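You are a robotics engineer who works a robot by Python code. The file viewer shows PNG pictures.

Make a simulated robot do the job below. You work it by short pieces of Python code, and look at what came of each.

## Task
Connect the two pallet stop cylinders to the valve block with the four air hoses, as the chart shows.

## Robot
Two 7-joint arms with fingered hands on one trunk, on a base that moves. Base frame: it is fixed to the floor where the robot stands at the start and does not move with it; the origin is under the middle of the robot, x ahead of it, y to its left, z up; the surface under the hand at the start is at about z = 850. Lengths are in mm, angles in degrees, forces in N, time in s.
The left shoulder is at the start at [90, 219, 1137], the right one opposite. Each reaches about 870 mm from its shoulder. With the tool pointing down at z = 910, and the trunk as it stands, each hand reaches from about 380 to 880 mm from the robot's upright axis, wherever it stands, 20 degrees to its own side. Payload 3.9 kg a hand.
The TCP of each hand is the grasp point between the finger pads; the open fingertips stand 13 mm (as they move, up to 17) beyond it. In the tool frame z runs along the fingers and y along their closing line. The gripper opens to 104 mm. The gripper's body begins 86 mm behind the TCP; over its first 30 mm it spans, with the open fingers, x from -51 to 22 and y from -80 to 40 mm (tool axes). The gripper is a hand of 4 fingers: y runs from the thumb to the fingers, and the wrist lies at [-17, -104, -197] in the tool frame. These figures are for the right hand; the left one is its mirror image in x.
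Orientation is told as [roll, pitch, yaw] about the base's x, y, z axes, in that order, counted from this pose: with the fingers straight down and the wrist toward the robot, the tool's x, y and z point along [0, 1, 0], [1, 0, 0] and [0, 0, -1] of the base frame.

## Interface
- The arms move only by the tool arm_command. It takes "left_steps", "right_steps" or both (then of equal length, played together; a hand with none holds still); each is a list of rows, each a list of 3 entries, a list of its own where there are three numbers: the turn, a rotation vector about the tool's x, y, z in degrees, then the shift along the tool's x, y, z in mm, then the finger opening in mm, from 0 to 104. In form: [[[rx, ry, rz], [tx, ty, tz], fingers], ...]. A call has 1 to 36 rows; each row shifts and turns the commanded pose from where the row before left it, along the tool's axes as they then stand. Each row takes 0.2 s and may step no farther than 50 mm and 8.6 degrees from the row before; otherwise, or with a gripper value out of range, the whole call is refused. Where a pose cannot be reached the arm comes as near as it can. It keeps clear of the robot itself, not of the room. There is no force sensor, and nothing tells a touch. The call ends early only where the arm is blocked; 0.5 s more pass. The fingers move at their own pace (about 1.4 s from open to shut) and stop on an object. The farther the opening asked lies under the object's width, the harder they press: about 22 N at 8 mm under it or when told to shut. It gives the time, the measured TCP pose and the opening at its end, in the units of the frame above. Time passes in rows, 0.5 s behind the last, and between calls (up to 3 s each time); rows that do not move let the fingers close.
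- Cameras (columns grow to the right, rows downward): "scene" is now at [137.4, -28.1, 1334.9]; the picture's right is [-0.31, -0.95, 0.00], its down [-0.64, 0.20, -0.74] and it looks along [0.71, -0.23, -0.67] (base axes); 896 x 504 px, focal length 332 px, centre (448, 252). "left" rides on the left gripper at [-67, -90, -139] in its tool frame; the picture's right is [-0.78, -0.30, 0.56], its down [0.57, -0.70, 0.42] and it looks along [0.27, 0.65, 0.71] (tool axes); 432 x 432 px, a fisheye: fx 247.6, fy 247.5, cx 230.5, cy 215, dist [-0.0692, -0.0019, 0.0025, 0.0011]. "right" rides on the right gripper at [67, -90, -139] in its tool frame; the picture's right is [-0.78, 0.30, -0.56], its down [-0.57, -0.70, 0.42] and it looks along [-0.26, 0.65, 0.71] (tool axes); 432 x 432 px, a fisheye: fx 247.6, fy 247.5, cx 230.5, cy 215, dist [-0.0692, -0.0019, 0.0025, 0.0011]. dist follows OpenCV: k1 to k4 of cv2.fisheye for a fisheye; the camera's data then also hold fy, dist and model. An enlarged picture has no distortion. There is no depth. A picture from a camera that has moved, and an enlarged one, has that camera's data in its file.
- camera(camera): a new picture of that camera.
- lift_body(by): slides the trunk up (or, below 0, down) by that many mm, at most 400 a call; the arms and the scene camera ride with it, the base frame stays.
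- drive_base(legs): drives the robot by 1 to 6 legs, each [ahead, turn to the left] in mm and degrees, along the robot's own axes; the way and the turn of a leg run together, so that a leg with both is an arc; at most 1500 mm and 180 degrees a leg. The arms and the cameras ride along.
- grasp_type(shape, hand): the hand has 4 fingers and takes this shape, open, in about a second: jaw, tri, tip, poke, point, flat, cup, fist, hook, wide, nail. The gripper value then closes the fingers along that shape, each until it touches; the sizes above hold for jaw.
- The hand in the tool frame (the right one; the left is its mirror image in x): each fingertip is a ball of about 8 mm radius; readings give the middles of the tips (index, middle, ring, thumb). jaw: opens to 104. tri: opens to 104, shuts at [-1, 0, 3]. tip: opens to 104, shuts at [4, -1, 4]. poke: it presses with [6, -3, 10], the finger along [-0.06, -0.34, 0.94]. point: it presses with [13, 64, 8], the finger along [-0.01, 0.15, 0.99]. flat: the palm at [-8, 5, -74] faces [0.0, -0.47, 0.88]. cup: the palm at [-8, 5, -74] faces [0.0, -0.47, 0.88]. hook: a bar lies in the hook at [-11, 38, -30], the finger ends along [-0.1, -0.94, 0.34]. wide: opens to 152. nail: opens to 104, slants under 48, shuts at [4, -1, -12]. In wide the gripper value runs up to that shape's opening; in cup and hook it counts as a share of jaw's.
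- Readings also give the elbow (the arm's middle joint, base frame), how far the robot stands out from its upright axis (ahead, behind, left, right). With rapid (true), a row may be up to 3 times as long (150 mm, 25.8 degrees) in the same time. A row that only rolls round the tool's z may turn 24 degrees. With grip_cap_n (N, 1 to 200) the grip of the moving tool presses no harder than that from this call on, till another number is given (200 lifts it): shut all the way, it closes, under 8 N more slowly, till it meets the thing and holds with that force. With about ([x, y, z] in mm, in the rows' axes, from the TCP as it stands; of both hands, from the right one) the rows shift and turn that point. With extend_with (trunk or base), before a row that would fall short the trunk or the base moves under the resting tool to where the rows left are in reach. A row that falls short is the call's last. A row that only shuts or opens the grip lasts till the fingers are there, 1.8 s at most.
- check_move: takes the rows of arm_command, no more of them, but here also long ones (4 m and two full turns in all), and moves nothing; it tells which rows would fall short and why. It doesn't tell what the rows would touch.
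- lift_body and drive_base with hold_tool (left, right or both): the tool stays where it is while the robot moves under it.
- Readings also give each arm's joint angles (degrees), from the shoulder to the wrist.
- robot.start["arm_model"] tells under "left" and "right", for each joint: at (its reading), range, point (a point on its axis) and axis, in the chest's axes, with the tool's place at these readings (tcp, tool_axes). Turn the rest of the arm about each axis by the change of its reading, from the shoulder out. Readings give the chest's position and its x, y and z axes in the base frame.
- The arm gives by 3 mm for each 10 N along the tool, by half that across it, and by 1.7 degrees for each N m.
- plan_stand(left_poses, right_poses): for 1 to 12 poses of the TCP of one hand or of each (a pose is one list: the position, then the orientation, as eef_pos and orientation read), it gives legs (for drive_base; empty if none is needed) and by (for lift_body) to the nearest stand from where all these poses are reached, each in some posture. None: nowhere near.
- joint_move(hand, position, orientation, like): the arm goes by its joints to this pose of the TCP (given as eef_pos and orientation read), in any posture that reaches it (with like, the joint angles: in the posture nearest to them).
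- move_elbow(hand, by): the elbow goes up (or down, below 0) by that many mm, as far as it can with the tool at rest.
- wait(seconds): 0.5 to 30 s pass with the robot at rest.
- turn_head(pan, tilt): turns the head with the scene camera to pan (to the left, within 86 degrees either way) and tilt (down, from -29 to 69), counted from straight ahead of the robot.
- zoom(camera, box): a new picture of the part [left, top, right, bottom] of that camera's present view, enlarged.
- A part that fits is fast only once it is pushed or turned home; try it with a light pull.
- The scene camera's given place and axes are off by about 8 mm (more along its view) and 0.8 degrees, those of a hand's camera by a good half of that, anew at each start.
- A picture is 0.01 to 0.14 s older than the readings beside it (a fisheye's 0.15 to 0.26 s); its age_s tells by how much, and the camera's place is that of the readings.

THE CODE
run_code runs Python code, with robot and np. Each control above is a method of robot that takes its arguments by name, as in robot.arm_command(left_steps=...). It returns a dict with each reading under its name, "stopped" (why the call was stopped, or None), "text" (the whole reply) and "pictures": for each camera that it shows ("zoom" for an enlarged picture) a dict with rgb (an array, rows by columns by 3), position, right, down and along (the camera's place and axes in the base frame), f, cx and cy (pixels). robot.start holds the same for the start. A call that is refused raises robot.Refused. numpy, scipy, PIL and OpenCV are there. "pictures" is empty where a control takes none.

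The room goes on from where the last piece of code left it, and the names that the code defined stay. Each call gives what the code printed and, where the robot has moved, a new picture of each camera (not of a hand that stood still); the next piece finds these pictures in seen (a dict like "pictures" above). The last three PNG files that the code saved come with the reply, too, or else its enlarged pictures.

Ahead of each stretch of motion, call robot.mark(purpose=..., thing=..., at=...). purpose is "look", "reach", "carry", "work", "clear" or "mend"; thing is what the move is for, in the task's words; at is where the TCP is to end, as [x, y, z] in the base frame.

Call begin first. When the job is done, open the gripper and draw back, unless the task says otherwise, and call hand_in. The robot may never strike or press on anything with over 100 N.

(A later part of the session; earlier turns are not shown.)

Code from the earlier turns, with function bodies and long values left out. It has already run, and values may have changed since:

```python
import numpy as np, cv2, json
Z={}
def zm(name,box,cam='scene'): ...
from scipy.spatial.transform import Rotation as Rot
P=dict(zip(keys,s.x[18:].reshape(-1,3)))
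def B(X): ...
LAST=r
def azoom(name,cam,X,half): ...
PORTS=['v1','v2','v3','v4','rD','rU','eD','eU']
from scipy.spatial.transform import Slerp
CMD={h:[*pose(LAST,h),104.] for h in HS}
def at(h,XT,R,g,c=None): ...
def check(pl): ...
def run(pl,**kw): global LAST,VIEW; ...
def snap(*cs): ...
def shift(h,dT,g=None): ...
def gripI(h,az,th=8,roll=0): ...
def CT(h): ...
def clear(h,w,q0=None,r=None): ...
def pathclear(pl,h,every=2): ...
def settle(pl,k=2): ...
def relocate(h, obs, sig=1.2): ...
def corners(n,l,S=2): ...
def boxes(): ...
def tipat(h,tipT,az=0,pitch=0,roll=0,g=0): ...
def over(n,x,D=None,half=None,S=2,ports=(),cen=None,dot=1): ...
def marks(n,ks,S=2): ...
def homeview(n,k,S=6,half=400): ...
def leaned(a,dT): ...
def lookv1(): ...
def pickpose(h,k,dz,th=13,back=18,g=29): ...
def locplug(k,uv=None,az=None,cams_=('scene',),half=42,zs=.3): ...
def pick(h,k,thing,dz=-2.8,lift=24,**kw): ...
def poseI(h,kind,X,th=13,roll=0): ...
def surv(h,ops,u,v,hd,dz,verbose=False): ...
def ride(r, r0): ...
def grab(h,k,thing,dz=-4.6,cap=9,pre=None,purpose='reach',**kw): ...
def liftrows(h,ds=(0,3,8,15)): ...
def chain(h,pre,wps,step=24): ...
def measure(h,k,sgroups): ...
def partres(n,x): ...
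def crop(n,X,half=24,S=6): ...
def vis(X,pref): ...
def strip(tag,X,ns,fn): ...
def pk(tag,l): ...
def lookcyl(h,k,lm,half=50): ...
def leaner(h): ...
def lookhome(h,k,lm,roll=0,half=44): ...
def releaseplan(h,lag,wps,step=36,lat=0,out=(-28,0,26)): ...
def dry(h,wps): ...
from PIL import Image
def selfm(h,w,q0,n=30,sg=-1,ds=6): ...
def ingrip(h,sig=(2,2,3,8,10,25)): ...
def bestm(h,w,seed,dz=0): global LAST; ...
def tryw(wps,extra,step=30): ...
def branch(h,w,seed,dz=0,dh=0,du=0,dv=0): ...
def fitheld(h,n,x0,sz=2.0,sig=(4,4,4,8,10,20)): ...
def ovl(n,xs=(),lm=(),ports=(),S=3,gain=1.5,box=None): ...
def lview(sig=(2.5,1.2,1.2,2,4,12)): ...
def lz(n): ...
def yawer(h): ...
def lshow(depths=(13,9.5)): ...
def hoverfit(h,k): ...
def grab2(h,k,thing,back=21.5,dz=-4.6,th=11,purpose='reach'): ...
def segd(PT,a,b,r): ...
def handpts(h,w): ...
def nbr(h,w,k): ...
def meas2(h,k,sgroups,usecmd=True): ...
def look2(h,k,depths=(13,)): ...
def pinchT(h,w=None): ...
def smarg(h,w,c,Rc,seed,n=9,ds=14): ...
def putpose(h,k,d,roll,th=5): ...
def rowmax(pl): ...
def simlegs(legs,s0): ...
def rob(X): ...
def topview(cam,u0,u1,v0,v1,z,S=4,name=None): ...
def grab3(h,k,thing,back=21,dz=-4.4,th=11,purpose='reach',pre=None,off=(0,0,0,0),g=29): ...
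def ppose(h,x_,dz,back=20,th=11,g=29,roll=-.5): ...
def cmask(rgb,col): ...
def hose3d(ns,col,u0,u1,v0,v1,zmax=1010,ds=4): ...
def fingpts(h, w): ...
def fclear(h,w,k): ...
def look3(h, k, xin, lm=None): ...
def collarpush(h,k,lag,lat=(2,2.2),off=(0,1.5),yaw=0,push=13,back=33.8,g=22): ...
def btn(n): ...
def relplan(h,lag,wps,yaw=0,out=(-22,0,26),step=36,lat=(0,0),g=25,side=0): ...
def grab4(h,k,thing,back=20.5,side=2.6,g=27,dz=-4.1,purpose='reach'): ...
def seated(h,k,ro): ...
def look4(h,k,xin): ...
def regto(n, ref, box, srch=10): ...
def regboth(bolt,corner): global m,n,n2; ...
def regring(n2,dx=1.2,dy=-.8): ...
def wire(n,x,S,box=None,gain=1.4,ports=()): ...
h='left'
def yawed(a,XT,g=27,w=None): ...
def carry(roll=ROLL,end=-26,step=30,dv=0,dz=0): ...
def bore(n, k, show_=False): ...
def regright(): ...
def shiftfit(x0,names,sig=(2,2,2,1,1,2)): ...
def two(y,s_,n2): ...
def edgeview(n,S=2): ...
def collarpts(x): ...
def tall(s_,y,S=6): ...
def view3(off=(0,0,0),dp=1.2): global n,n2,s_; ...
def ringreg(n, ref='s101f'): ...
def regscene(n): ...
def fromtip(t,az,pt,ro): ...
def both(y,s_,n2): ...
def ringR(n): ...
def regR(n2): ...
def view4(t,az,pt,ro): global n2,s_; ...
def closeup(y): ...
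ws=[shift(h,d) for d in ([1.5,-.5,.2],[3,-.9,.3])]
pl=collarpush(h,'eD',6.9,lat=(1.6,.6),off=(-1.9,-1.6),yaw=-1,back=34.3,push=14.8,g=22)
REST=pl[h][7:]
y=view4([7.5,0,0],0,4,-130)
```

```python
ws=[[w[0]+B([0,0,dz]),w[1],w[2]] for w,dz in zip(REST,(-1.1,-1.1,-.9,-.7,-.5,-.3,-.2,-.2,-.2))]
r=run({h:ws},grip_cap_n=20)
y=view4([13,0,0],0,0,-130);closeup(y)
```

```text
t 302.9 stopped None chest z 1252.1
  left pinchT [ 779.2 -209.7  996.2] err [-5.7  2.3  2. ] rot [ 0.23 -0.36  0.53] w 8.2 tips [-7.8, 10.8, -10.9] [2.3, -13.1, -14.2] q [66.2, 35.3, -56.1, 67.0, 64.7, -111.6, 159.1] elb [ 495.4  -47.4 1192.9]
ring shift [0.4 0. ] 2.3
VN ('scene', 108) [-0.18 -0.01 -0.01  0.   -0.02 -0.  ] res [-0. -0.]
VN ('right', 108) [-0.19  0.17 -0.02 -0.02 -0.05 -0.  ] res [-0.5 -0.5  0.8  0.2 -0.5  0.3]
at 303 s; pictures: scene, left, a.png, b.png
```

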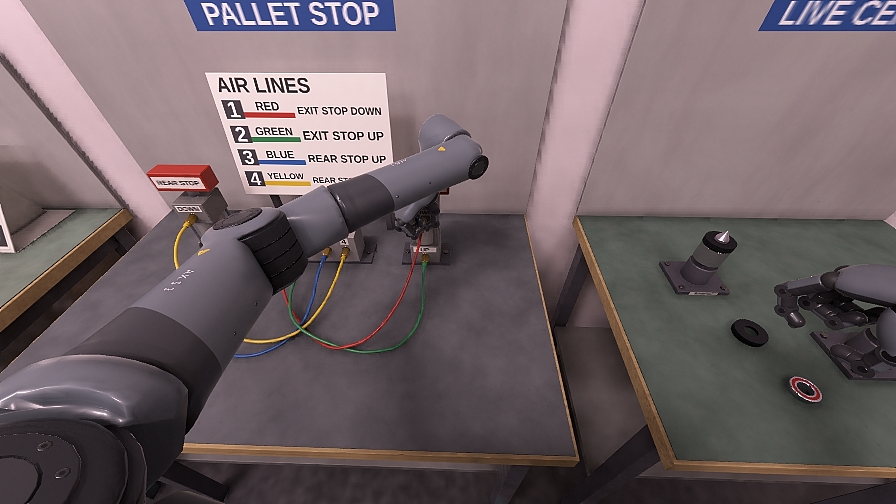

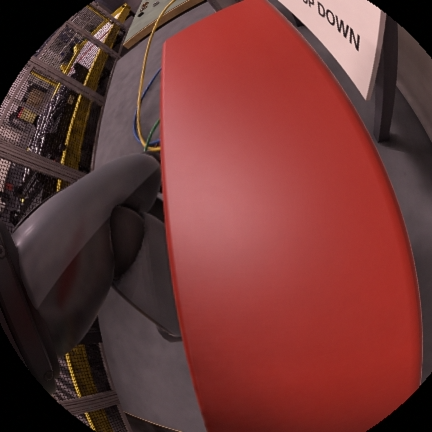

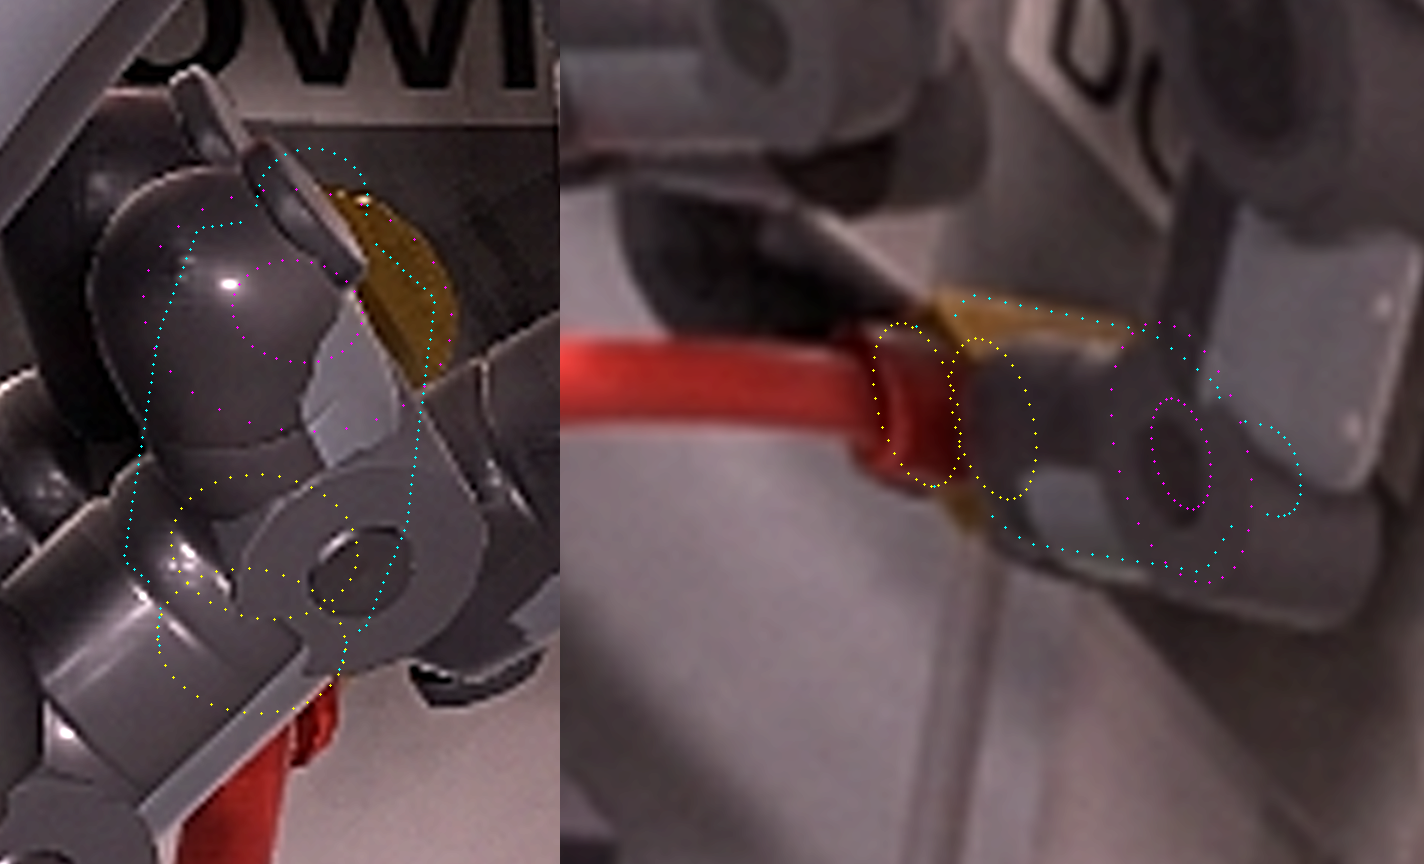

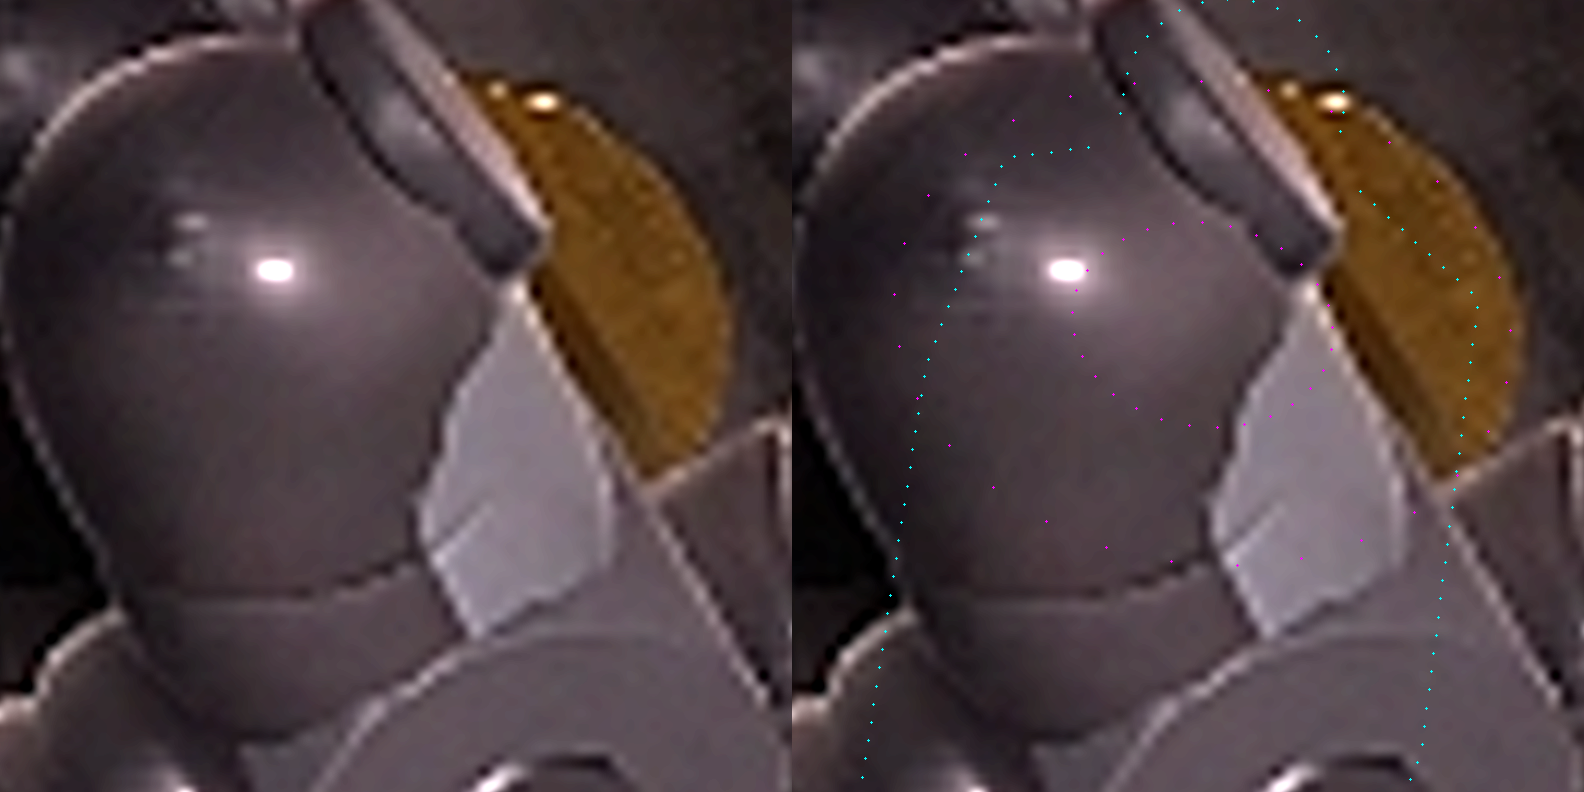

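```python
pl=collarpush(h,'eD',5.5,lat=(1.6,1.2),off=(-1.7,-2.4),yaw=0,back=34.2,push=14.8,g=21)
for w in pl[h]: print(pinchT(h,w),w[2])
check(pl)
robot.mark(purpose='mend',thing='red hose plug: pinch the collar anew',at=list(pl[h][7][0]))
r=run({h:pl[h][:8]},grip_cap_n=20);REST=pl[h][8:]
y=view4([8.5,0,0],0,2,-130);closeup(y)
```

```text
[ 782.5 -211.   993.6] 0
[ 780.8 -210.1  993. ] 0
[ 780.8 -210.1  993. ] 21
[ 776.5 -210.1  993. ] 21
[ 772.4 -210.1  993. ] 21
[ 770.3 -210.1  993. ] 21
[ 770.3 -210.1  993. ] 21
[ 770.3 -210.1  993. ] 0
[ 773.3 -210.1  993. ] 0
[ 776.3 -210.4  993.3] 0
[ 778.9 -210.8  993.5] 0
[ 781.3 -211.1  993.8] 0
[ 783.4 -211.4  994. ] 0
[ 785.1 -211.7  994.2] 0
[ 785.1 -211.7  994.2] 0
[ 785.1 -211.7  994.2] 0
every row is in reach
left fingertips at the last pose, as now bent (base frame): [[730.0, -348.0, 992.0], [712.0, -351.0, 1038.0], [693.0, -356.0, 1046.0], [723.0, -371.0, 1001.0]]
t 306.6 stopped None chest z 1251.1
  left pinchT [ 769.1 -209.   993.8] err [-1.1  1.1  0.8] rot [ 0.26 -0.45  0.26] w 5.6 tips [-8.1, 8.5, -12.2] [0.5, -13.5, -14.1] q [65.5, 38.2, -56.9, 72.4, 66.9, -112.0, 161.8] elb [ 495.4  -33.  1190.5]
ring shift [ 0.4 -0.1] 1.22
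VN ('scene', 109) [-0.18  0.04 -0.01 -0.   -0.02 -0.  ] res [-0.  0.]
VN ('right', 109) [ 0.24 -0.69 -0.31  0.06 -0.03  0.05] res [-0.1 -1.   0.7  0.7 -0.5 -0. ]
at 307 s; pictures: scene, left, a.png, b.png
```

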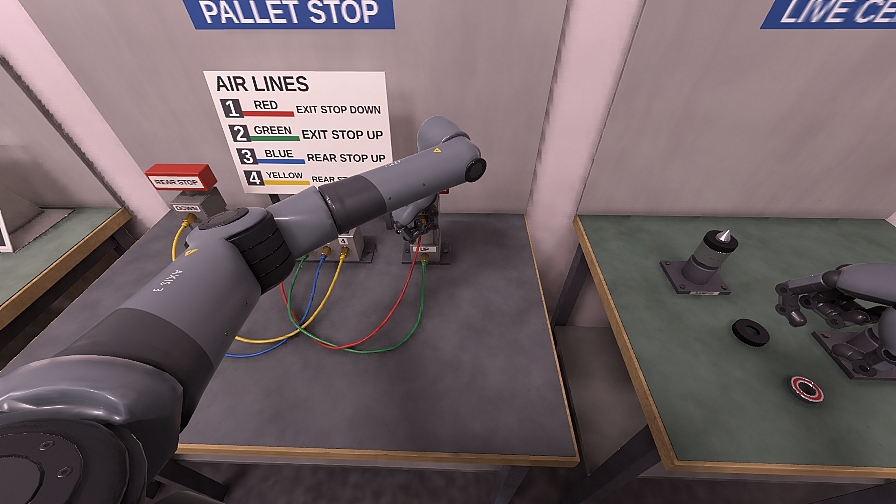

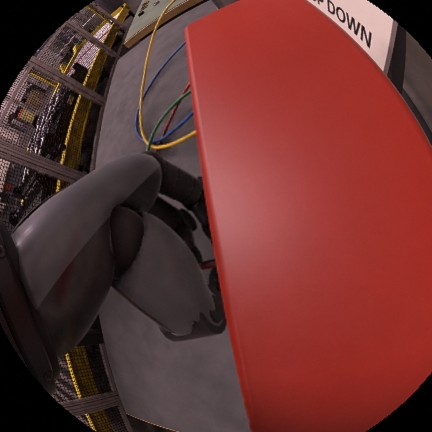

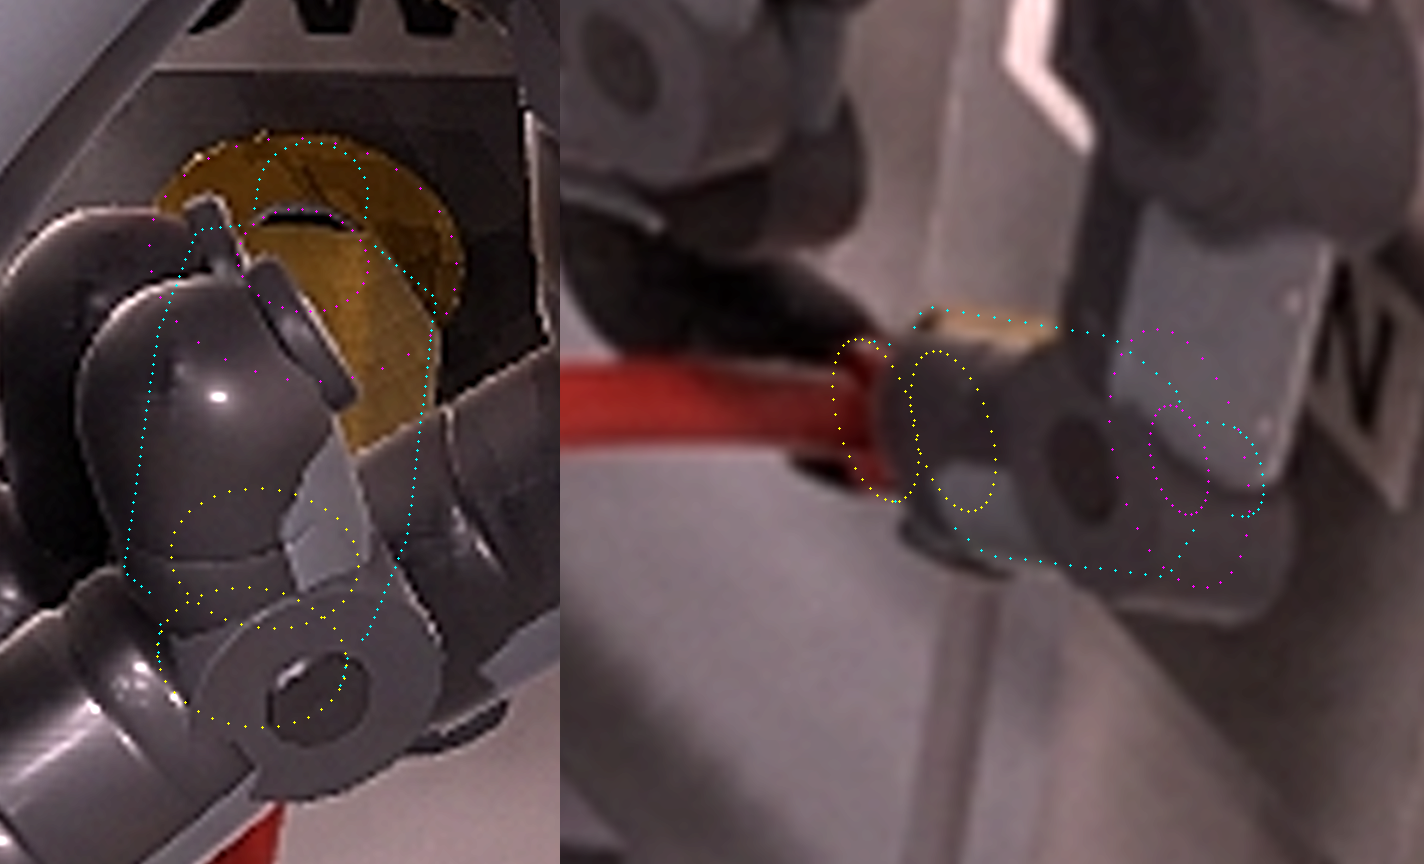

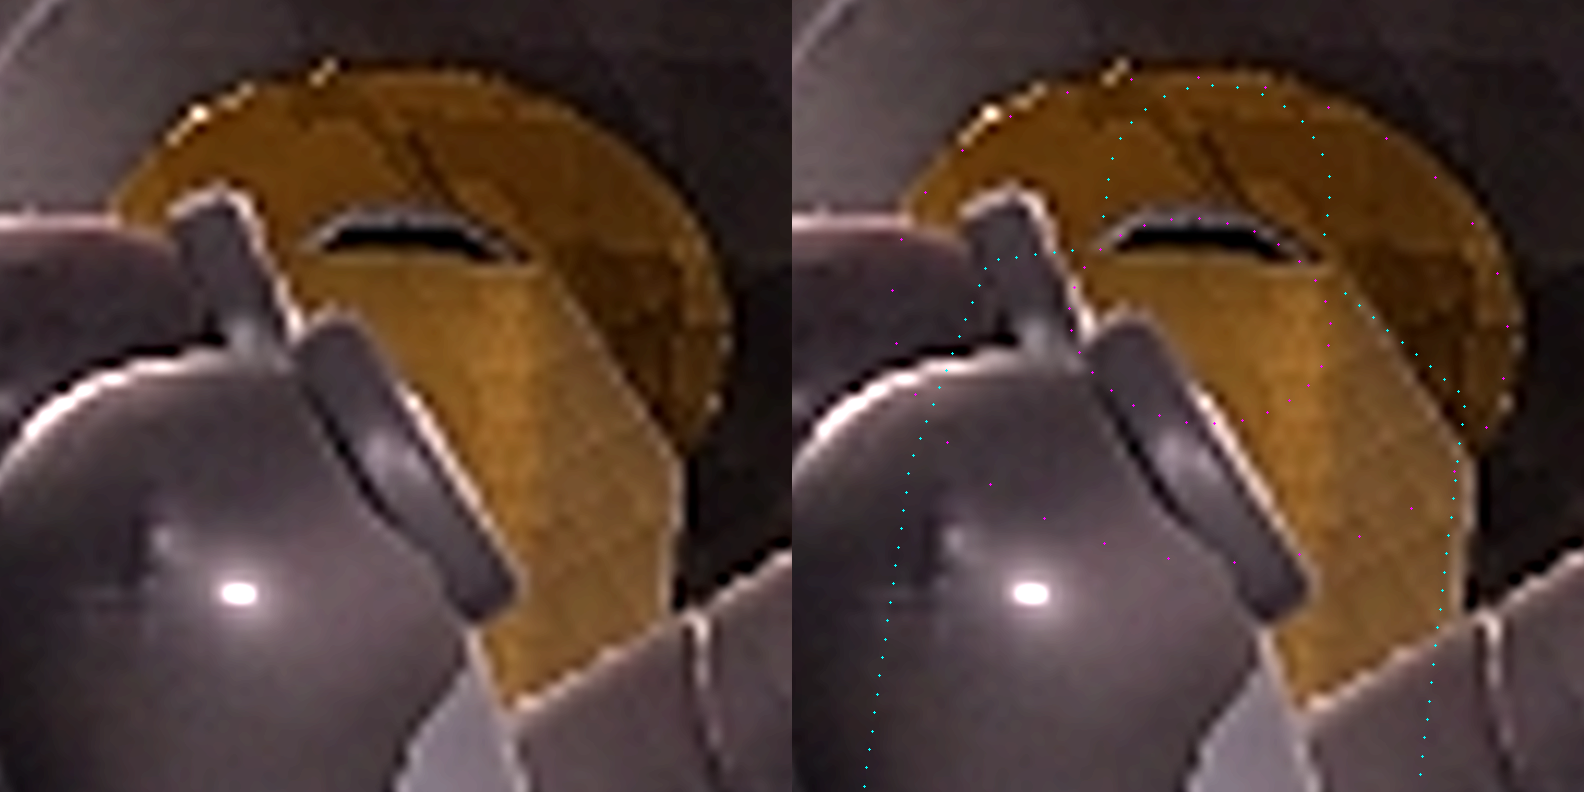

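```python
robot.mark(purpose='work',thing='red hose plug: press home by its collar in exit stop DOWN port',at=list(REST[-1][0]))
r=run({h:REST},grip_cap_n=20)
y=view4([13,0,0],0,0,-120);closeup(y)
```

```text
t 308.3 stopped None chest z 1251.0
  left pinchT [ 776.3 -209.3  996.1] err [-8.8  2.4  1.9] rot [ 0.07 -0.21  0.47] w 3.5 tips [-7.9, 7.9, -11.1] [0.6, -11.6, -15.2] q [67.1, 36.0, -57.6, 67.6, 66.6, -111.3, 159.8] elb [ 497.5  -45.9 1193.4]
ring shift [0.6 0.8] 2.84
VN ('scene', 110) [-0.26 -0.29 -0.05  0.03 -0.02 -0.  ] res [-0. -0.]
VN ('right', 110) [-0.27 -0.5  -0.81  0.04 -0.05 -0.01] res [ 0.2 -0.9  0.3 -0.5 -0.6  1.7]
at 308 s; pictures: scene, right, left, a.png, b.png
```

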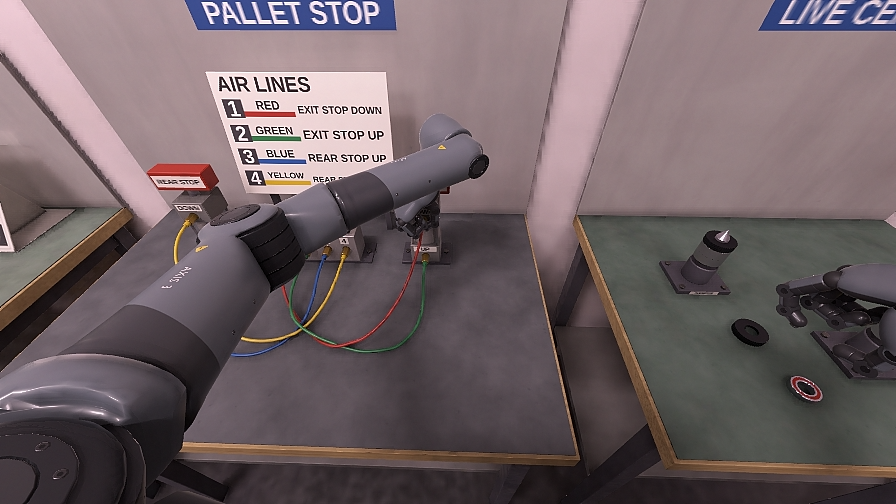

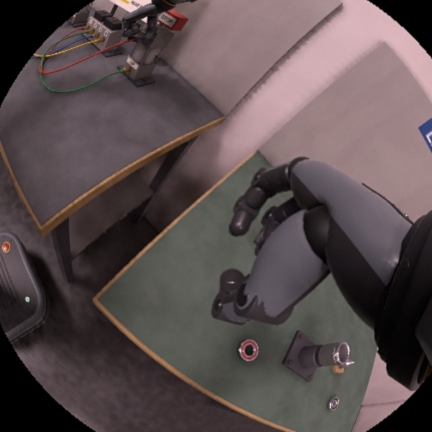

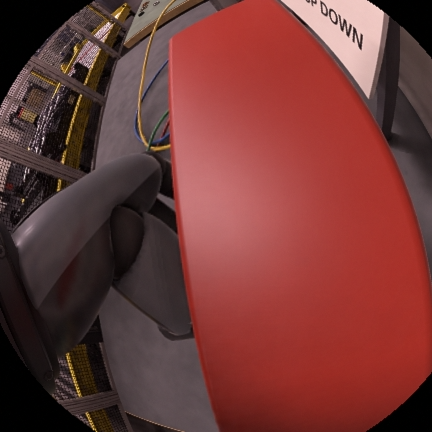

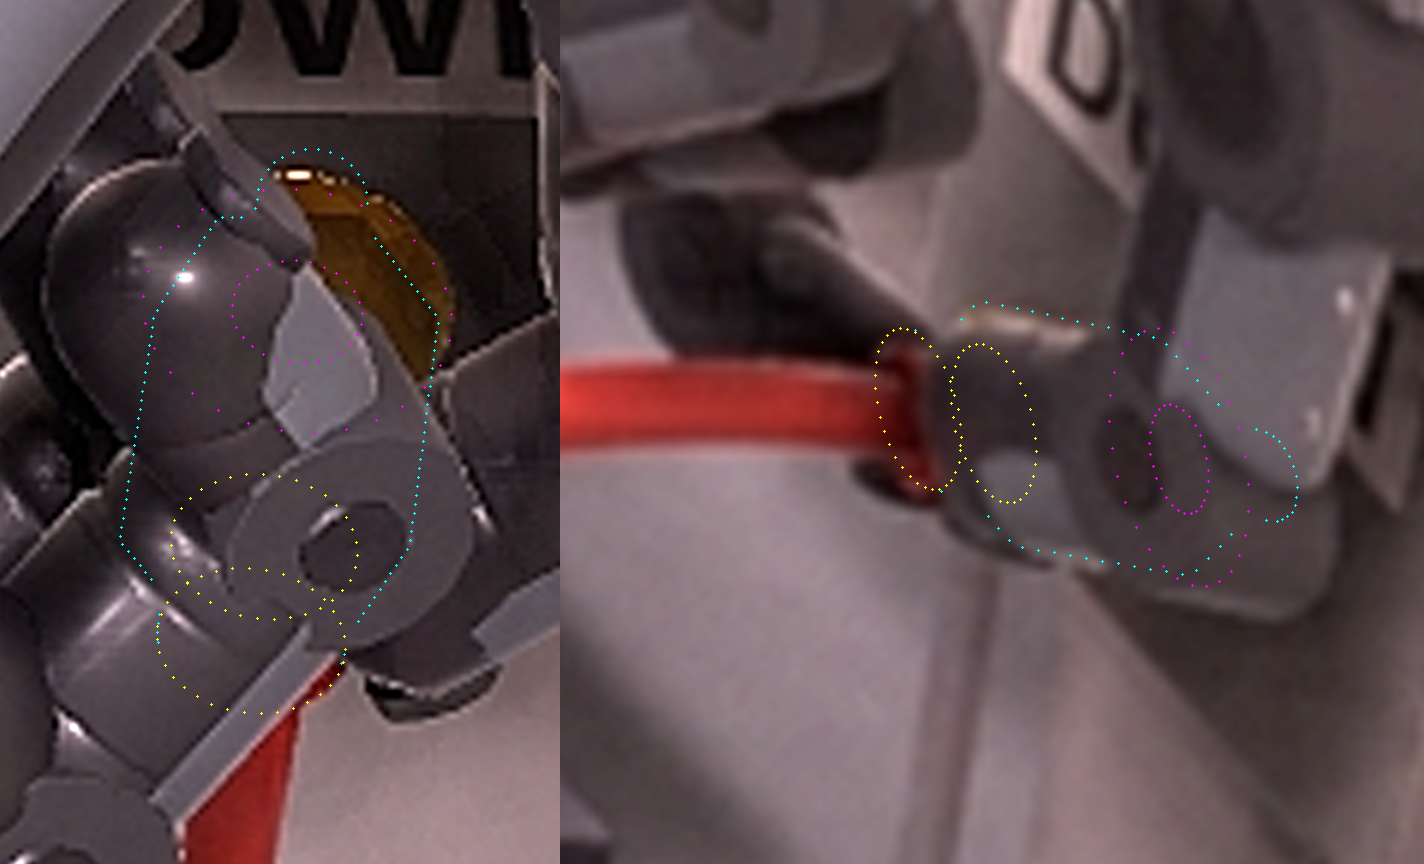

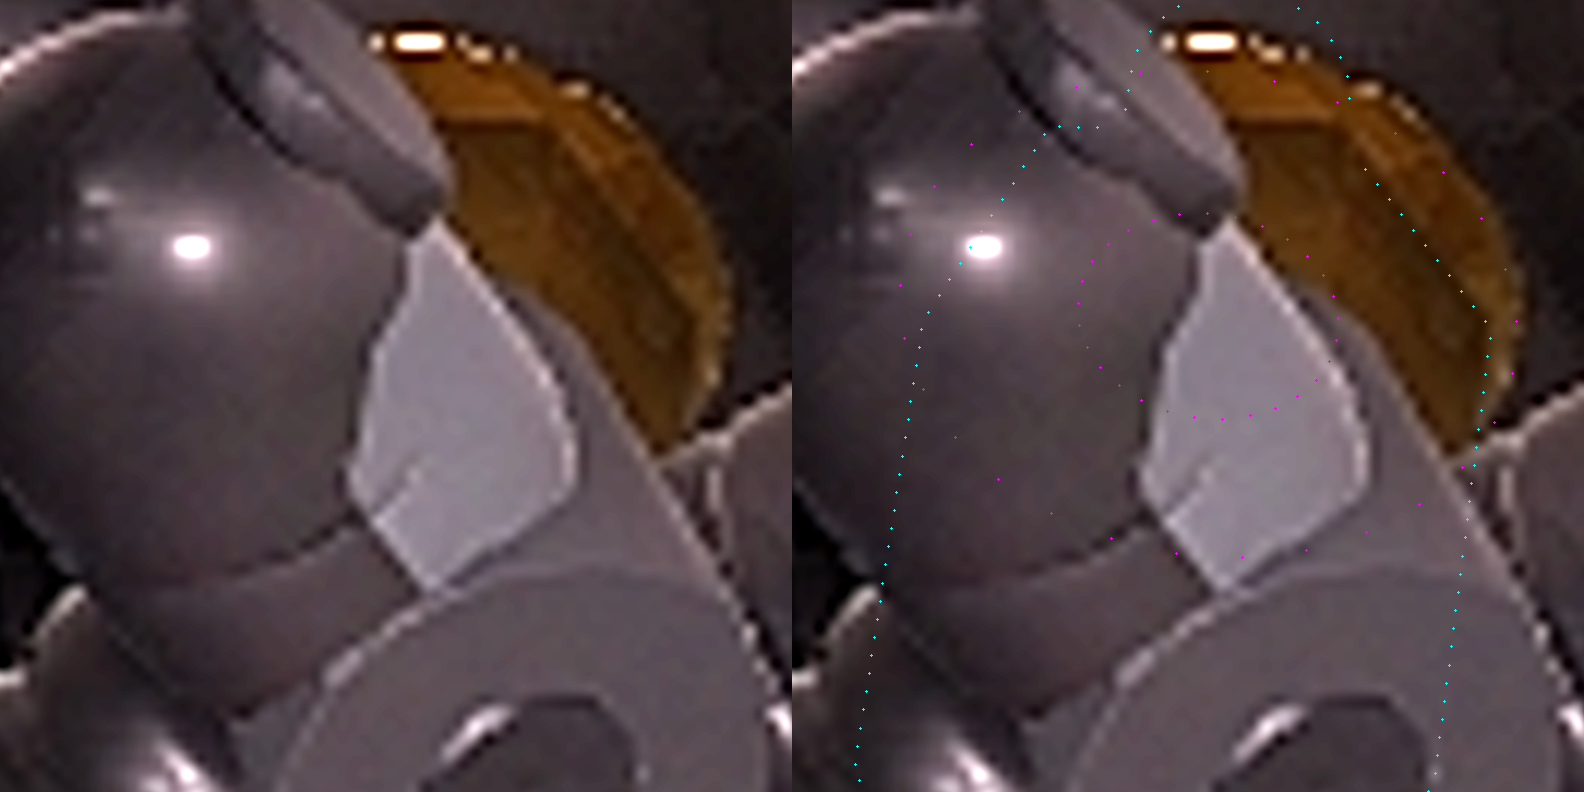

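```python
Rend=gripI(h,-92,8,0)
mid=Slerp([0,1],Rot.from_matrix([CMD[h][1],Rend]))(.45).as_matrix()
END=at(h,[490,10,1075],Rend,90)
pl=relplan(h,7.8,[at(h,[680,-185,1062],mid,50),END],yaw=-9,out=(-22,-2,20),lat=(1.6,-1.2),g=24,side=-1.5,step=46)
rowmax(pl);pathclear(pl,h,1);check(pl)
q=LAST[h+'_joint angles']
for w in pl[h][3:]:
    o=clear(h,w,q);q=o[0];print(pinchT(h,w),round(w[2]),q.round(0),o[1:])
print(pinchT('right'),CMD['right'][2])
```

```text
left 24 max turn 8.8 shift 42.7
clear {'arm': (31.6, 'ehead'), 'cam': (24.6, 'ehead'), 'hand': (4.9, 'eup')} ik err 91.0 end q [  -6.    6.   33.  144.   31. -115.    4.]
left hand would fall short: row 19, 20, 21, 22, 23, 24 (row 19: joint 4, 6 at its end (1 is at the shoulder); short by 25.0 mm and 5.0 degrees; another posture of the arm reaches the last pose; with extend_with the robot looks for a place from which the rows are in reach)
left fingertips at the last pose, as now bent (base frame): [[488.0, -91.0, 1075.0], [483.0, -65.0, 1118.0], [485.0, -45.0, 1123.0], [471.0, -78.0, 1078.0]]
[ 773.8 -210.1  993. ] 0 [ 87.  43. -93.  70.  96. -93. 163.] (np.float64(0.0), 'arm', (36.9, 'ehead'), 'cam', (24.6, 'ehead'), 'hand', (9.6, 'eup'))
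[ 773.8 -210.8  993. ] 18 [  97.   40. -110.   69.  110.  -85.  161.] (np.float64(0.0), 'arm', (36.9, 'ehead'), 'cam', (24.6, 'ehead'), 'hand', (9.9, 'eup'))
[ 773.3 -211.6  994. ] 24 [  99.   39. -114.   69.  113.  -83.  160.] (np.float64(0.0), 'arm', (37.9, 'ehead'), 'cam', (25.6, 'ehead'), 'hand', (10.9, 'eup'))
[ 771.2 -211.9  996. ] 24 [ 100.   40. -114.   70.  112.  -83.  160.] (np.float64(0.0), 'arm', (41.1, 'ehead'), 'cam', (27.6, 'ehead'), 'hand', (13.9, 'eup'))
[ 764.9 -212.7 1001.9] 24 [ 101.   42. -113.   74.  111.  -83.  159.] (np.float64(0.0), 'arm', (50.6, 'ehead'), 'cam', (33.5, 'ehead'), 'hand', (22.5, 'eup'))
[ 755.  -213.4 1011. ] 24 [ 101.   45. -111.   79.  108.  -83.  159.] (np.float64(0.0), 'arm', (65.6, 'ehead'), 'cam', (42.6, 'ehead'), 'hand', (36.0, 'eup'))
[ 743.3 -213.5 1020.5] 27 [ 101.   49. -109.   86.  103.  -84.  158.] (np.float64(0.0), 'arm', (84.6, 'ehead'), 'cam', (53.9, 'ehead'), 'hand', (50.5, 'eup'))
[ 730.5 -211.3 1031.9] 31 [  99.   54. -104.   95.   96.  -86.  156.] (np.float64(0.0), 'arm', (107.0, 'ehead'), 'cam', (72.5, 'ehead'), 'hand', (58.3, 'eup'))
[ 716.9 -205.9 1043.9] 37 [ 96.  60. -99. 103.  88. -88. 153.] (np.float64(0.0), 'arm', (131.3, 'ehead'), 'cam', (96.6, 'ehead'), 'hand', (67.8, 'eup'))
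[ 703.1 -198.1 1053.7] 42 [ 92.  66. -94. 111.  81. -89. 148.] (np.float64(0.0), 'arm', (154.6, 'ehead'), 'cam', (122.0, 'ehead'), 'hand', (79.0, 'eup'))
[ 687.1 -188.8 1060.4] 48 [ 89.  71. -91. 119.  75. -88. 143.] (np.float64(0.0), 'arm', (177.4, 'ehead'), 'cam', (148.5, 'ehead'), 'hand', (92.9, 'eup'))
[ 667.6 -177.6 1064. ] 54 [ 84.  77. -87. 126.  69. -87. 136.] (np.float64(0.0), 'arm', (201.0, 'ehead'), 'cam', (177.5, 'ehead'), 'hand', (110.4, 'eup'))
[ 645.4 -160.6 1067. ] 59 [ 77.  85. -81. 134.  63. -85. 129.] (np.float64(0.0), 'arm', (226.0, 'ehead'), 'cam', (209.6, 'ehead'), 'hand', (131.9, 'eup'))
[ 620.7 -137.8 1069.6] 65 [ 58.  92. -63. 141.  58. -83. 119.] (np.float64(0.0), 'arm', (252.6, 'ehead'), 'cam', (245.0, 'ehead'), 'hand', (157.9, 'ehead'))
[ 593.8 -110.  1071.8] 71 [   7.   55.  -10.  143.   33. -107.   84.] (np.float64(0.0), 'arm', (283.4, 'ehead'), 'cam', (282.7, 'ehead'), 'hand', (187.1, 'ehead'))
[ 565.1  -78.3 1073.4] 77 [   3.   19.    2.  144.    9. -115.   42.] (np.float64(9.2), 'arm', (312.3, 'ehead'), 'cam', (321.8, 'ehead'), 'hand', (221.2, 'ehead'))
[ 539.3  -48.5 1074.4] 81 [   5.    1.   13.  144.    1. -115.   14.] (np.float64(27.9), 'arm', (331.1, 'ehead'), 'cam', (358.1, 'ehead'), 'hand', (254.1, 'ehead'))
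[ 518.2  -23.7 1074.8] 85 [   2.    1.   21.  144.   10. -115.    8.] (np.float64(56.6), 'arm', (346.6, 'ehead'), 'cam', (389.2, 'ehead'), 'hand', (272.7, 'sol'))
[ 502.7   -5.2 1075. ] 88 [  -2.    5.   27.  144.   22. -115.    6.] (np.float64(79.5), 'arm', (348.8, 'sol'), 'cam', (412.9, 'ehead'), 'hand', (285.2, 'sol'))
[ 493.2    6.2 1075. ] 89 [  -5.    6.   32.  144.   29. -115.    5.] (np.float64(88.9), 'arm', (354.0, 'sol'), 'cam', (427.6, 'ehead'), 'hand', (292.4, 'sol'))
[ 490.   10. 1075.] 90 [  -6.    6.   33.  144.   31. -115.    4.] (np.float64(91.0), 'arm', (356.4, 'sol'), 'cam', (432.7, 'ehead'), 'hand', (294.9, 'sol'))
[ 437.5 -705.9 1128.5] 29.0
at 308 s; pictures: scene
```

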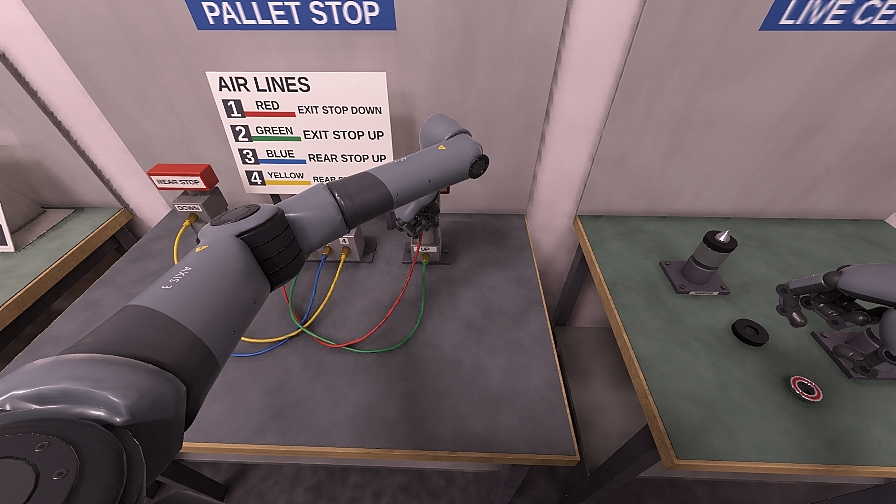

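```python
Rend=gripI(h,-88,8,0)
mid=Slerp([0,1],Rot.from_matrix([CMD[h][1],Rend]))(.45).as_matrix()
END=at(h,[570,-390,992],Rend,85)
pl=relplan(h,7.8,[at(h,[688,-280,1035],mid,36),END],yaw=-9,out=(-22,-1,20),lat=(1.6,-1.2),g=24,side=-1.5,step=42)
rowmax(pl);pathclear(pl,h,1);check(pl)
for w in pl[h][5:14]: print(pinchT(h,w),round(w[2]))
robot.mark(purpose='work',thing='red hose plug: light pull to check that it holds',at=list(pl[h][3][0]))
r=run({h:pl[h][:6]},grip_cap_n=7);REST=pl[h][6:]
y=view4([13,0,0],0,0,-120);closeup(y)
```

```text
left 25 max turn 8.0 shift 22.3
clear {'arm': (31.6, 'ehead'), 'cam': (24.6, 'ehead'), 'hand': (4.9, 'eup')} ik err 0 end q [ 64.  46. -81. 126.  31. -88. 113.]
every row is in reach
left fingertips at the last pose, as now bent (base frame): [[491.0, -499.0, 992.0], [485.0, -472.0, 1035.0], [485.0, -452.0, 1039.0], [474.0, -486.0, 995.0]]
[ 773.3 -211.6  994. ] 24
[ 771.5 -211.6  995.8] 24
[ 766.  -211.8 1001.4] 24
[ 757.2 -212.2 1009.9] 24
[ 746.9 -213.4 1016.2] 25
[ 735.5 -219.1 1021.7] 27
[ 723.4 -231.7 1027.3] 29
[ 711.6 -248.6 1031.6] 31
[ 699.4 -266.4 1034.2] 34
t 310.8 stopped None chest z 1251.4
  left pinchT [ 772.3 -211.3  996.1] err [-1.   0.4  2.1] rot [ 0.2  -0.27  0.1 ] w 23.3 tips [-9.6, 18.6, -12.1] [0.5, -20.0, -12.7] q [65.9, 37.4, -56.7, 71.2, 66.6, -112.1, 161.1] elb [ 499.6  -40.8 1189.7]
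ring shift [0.3 0.1] 3.33
VN ('scene', 111) [-0.13 -0.04 -0.01  0.   -0.01 -0.  ] res [-0. -0.]
VN ('right', 111) [-0.49 -0.7  -0.72  0.1  -0.07 -0.01] res [ 0.4  0.2 -0.7 -0.5]
at 311 s; pictures: scene, left, a.png, b.png
```

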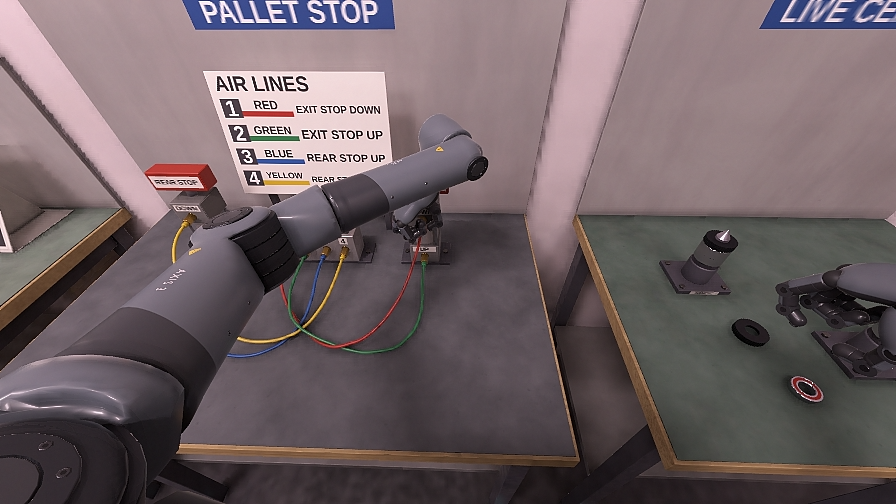

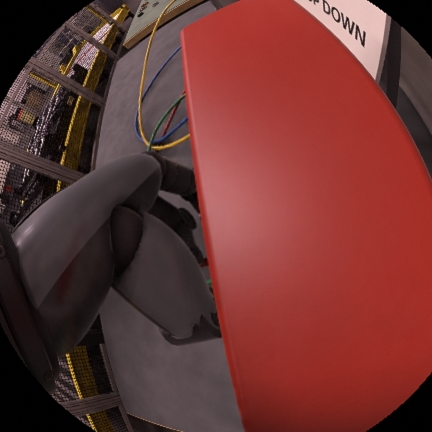

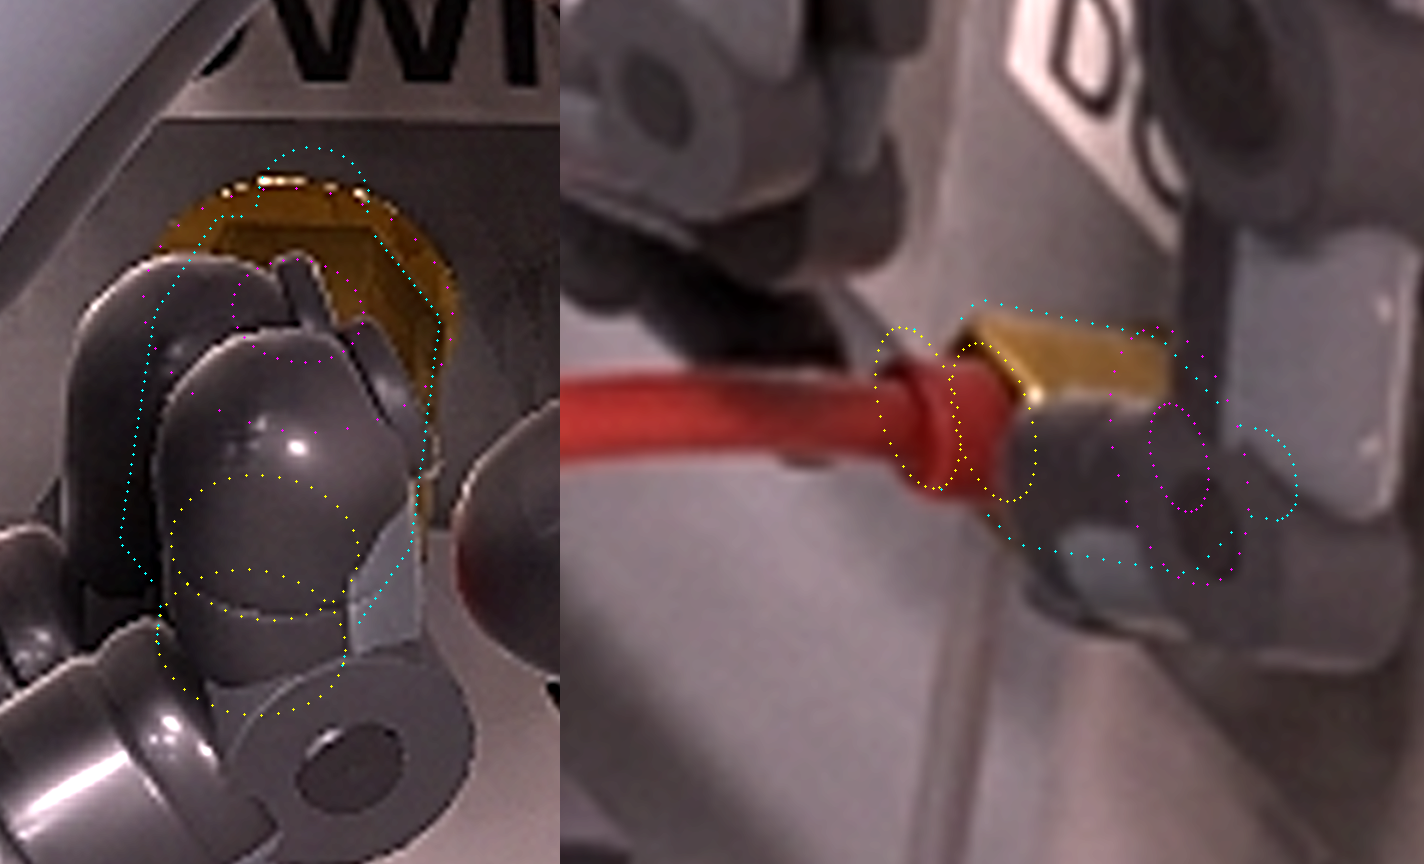

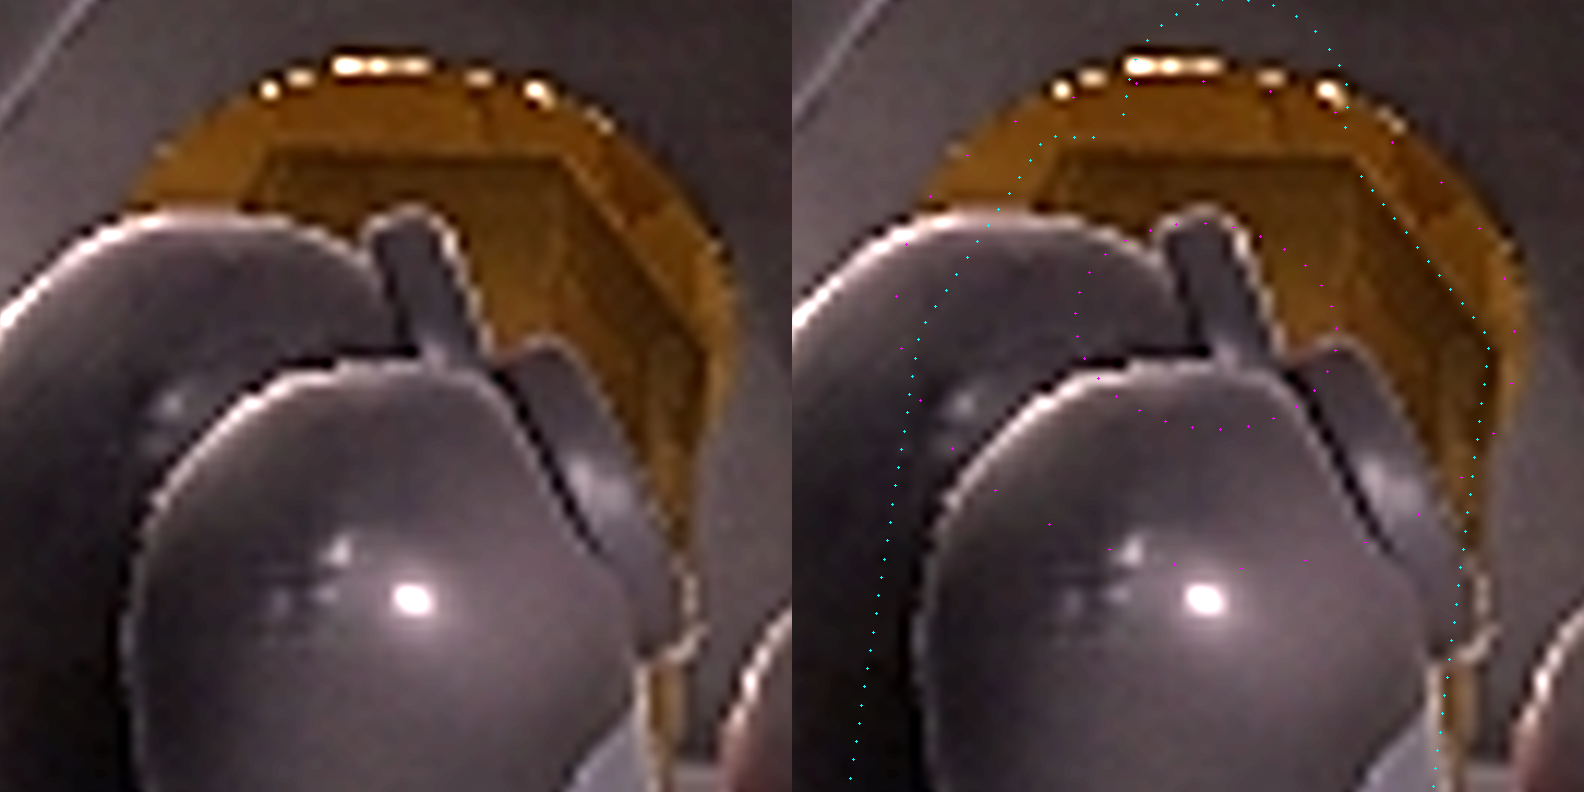

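```python
pl={h:REST,'right':[[CMD['right'][0],CMD['right'][1],w[2] if w[2]>29 else 29.] for w in REST]}
rowmax(pl);check(pl)
robot.mark(purpose='clear',thing='red hose plug and exit stop cylinder',at=list(REST[-1][0]))
r=run(pl,grip_cap_n=200)
snap()
ims=[]
print(PORTS)
for k in ('v1','v2','v3','v4','rU','rD','eU','eD'):
    nn='fin'+k;azoom(nn,'scene',P[k]+B([-15,0,0]),42);im=homeview(nn,k,S=4,half=216);im=np.clip(im*1.35,0,255).astype(np.uint8).copy()
    cv2.putText(im,k,(8,30),cv2.FONT_HERSHEY_SIMPLEX,1,(255,255,255),2);ims.append(im)
Image.fromarray(np.vstack([np.hstack(ims[:4]),np.hstack(ims[4:])])).save('a.png')
zm('all',[120,50,500,380],'scene');Image.fromarray(cv2.resize(Z['all']['rgb'],None,fx=1.8,fy=1.8,interpolation=cv2.INTER_CUBIC)).save('b.png')
```

```text
left 19 max turn 8.0 shift 22.3
right 19 max turn 0.0 shift 0.0
every row is in reach
left fingertips at the last pose, as now bent (base frame): [[502.0, -501.0, 993.0], [483.0, -474.0, 1024.0], [483.0, -453.0, 1029.0], [464.0, -486.0, 993.0]]
right fingertips at the last pose, as now bent (base frame): [[314.0, -771.0, 1129.0], [290.0, -793.0, 1162.0], [288.0, -812.0, 1170.0], [271.0, -783.0, 1129.0]]
t 314.9 stopped None chest z 1253.4
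  left pinchT [ 568.8 -391.4  992.5] err [-1.1 -1.4  0.5] rot [ 0.11 -0.3   0.13] w 86.2 tips [-11.0, 49.3, 3.7] [0.7, -50.8, 3.6] q [70.8, 46.9, -87.2, 126.7, 33.3, -85.8, 118.2] elb [ 494.    -3.3 1223.2]
  right pinchT [ 436.9 -705.5 1128.8] err [-0.6  0.3  0.3] rot [-0.19 -0.05 -0.  ] w 82.4 tips [10.7, 47.5, 4.0] [0.2, -50.8, 3.3] q [5.1, 38.6, 27.8, 138.2, 65.4, -108.2, -0.6] elb [ 125.  -712.2 1038.8]
['v1', 'v2', 'v3', 'v4', 'rD', 'rU', 'eD', 'eU']
crop [1556  837]
crop [1557  821]
crop [1560  829]
crop [1564  837]
crop [1548  831]
crop [1547  818]
crop [1568  828]
crop [1570  832]
at 315 s; pictures: scene, right, left, a.png, b.png
```

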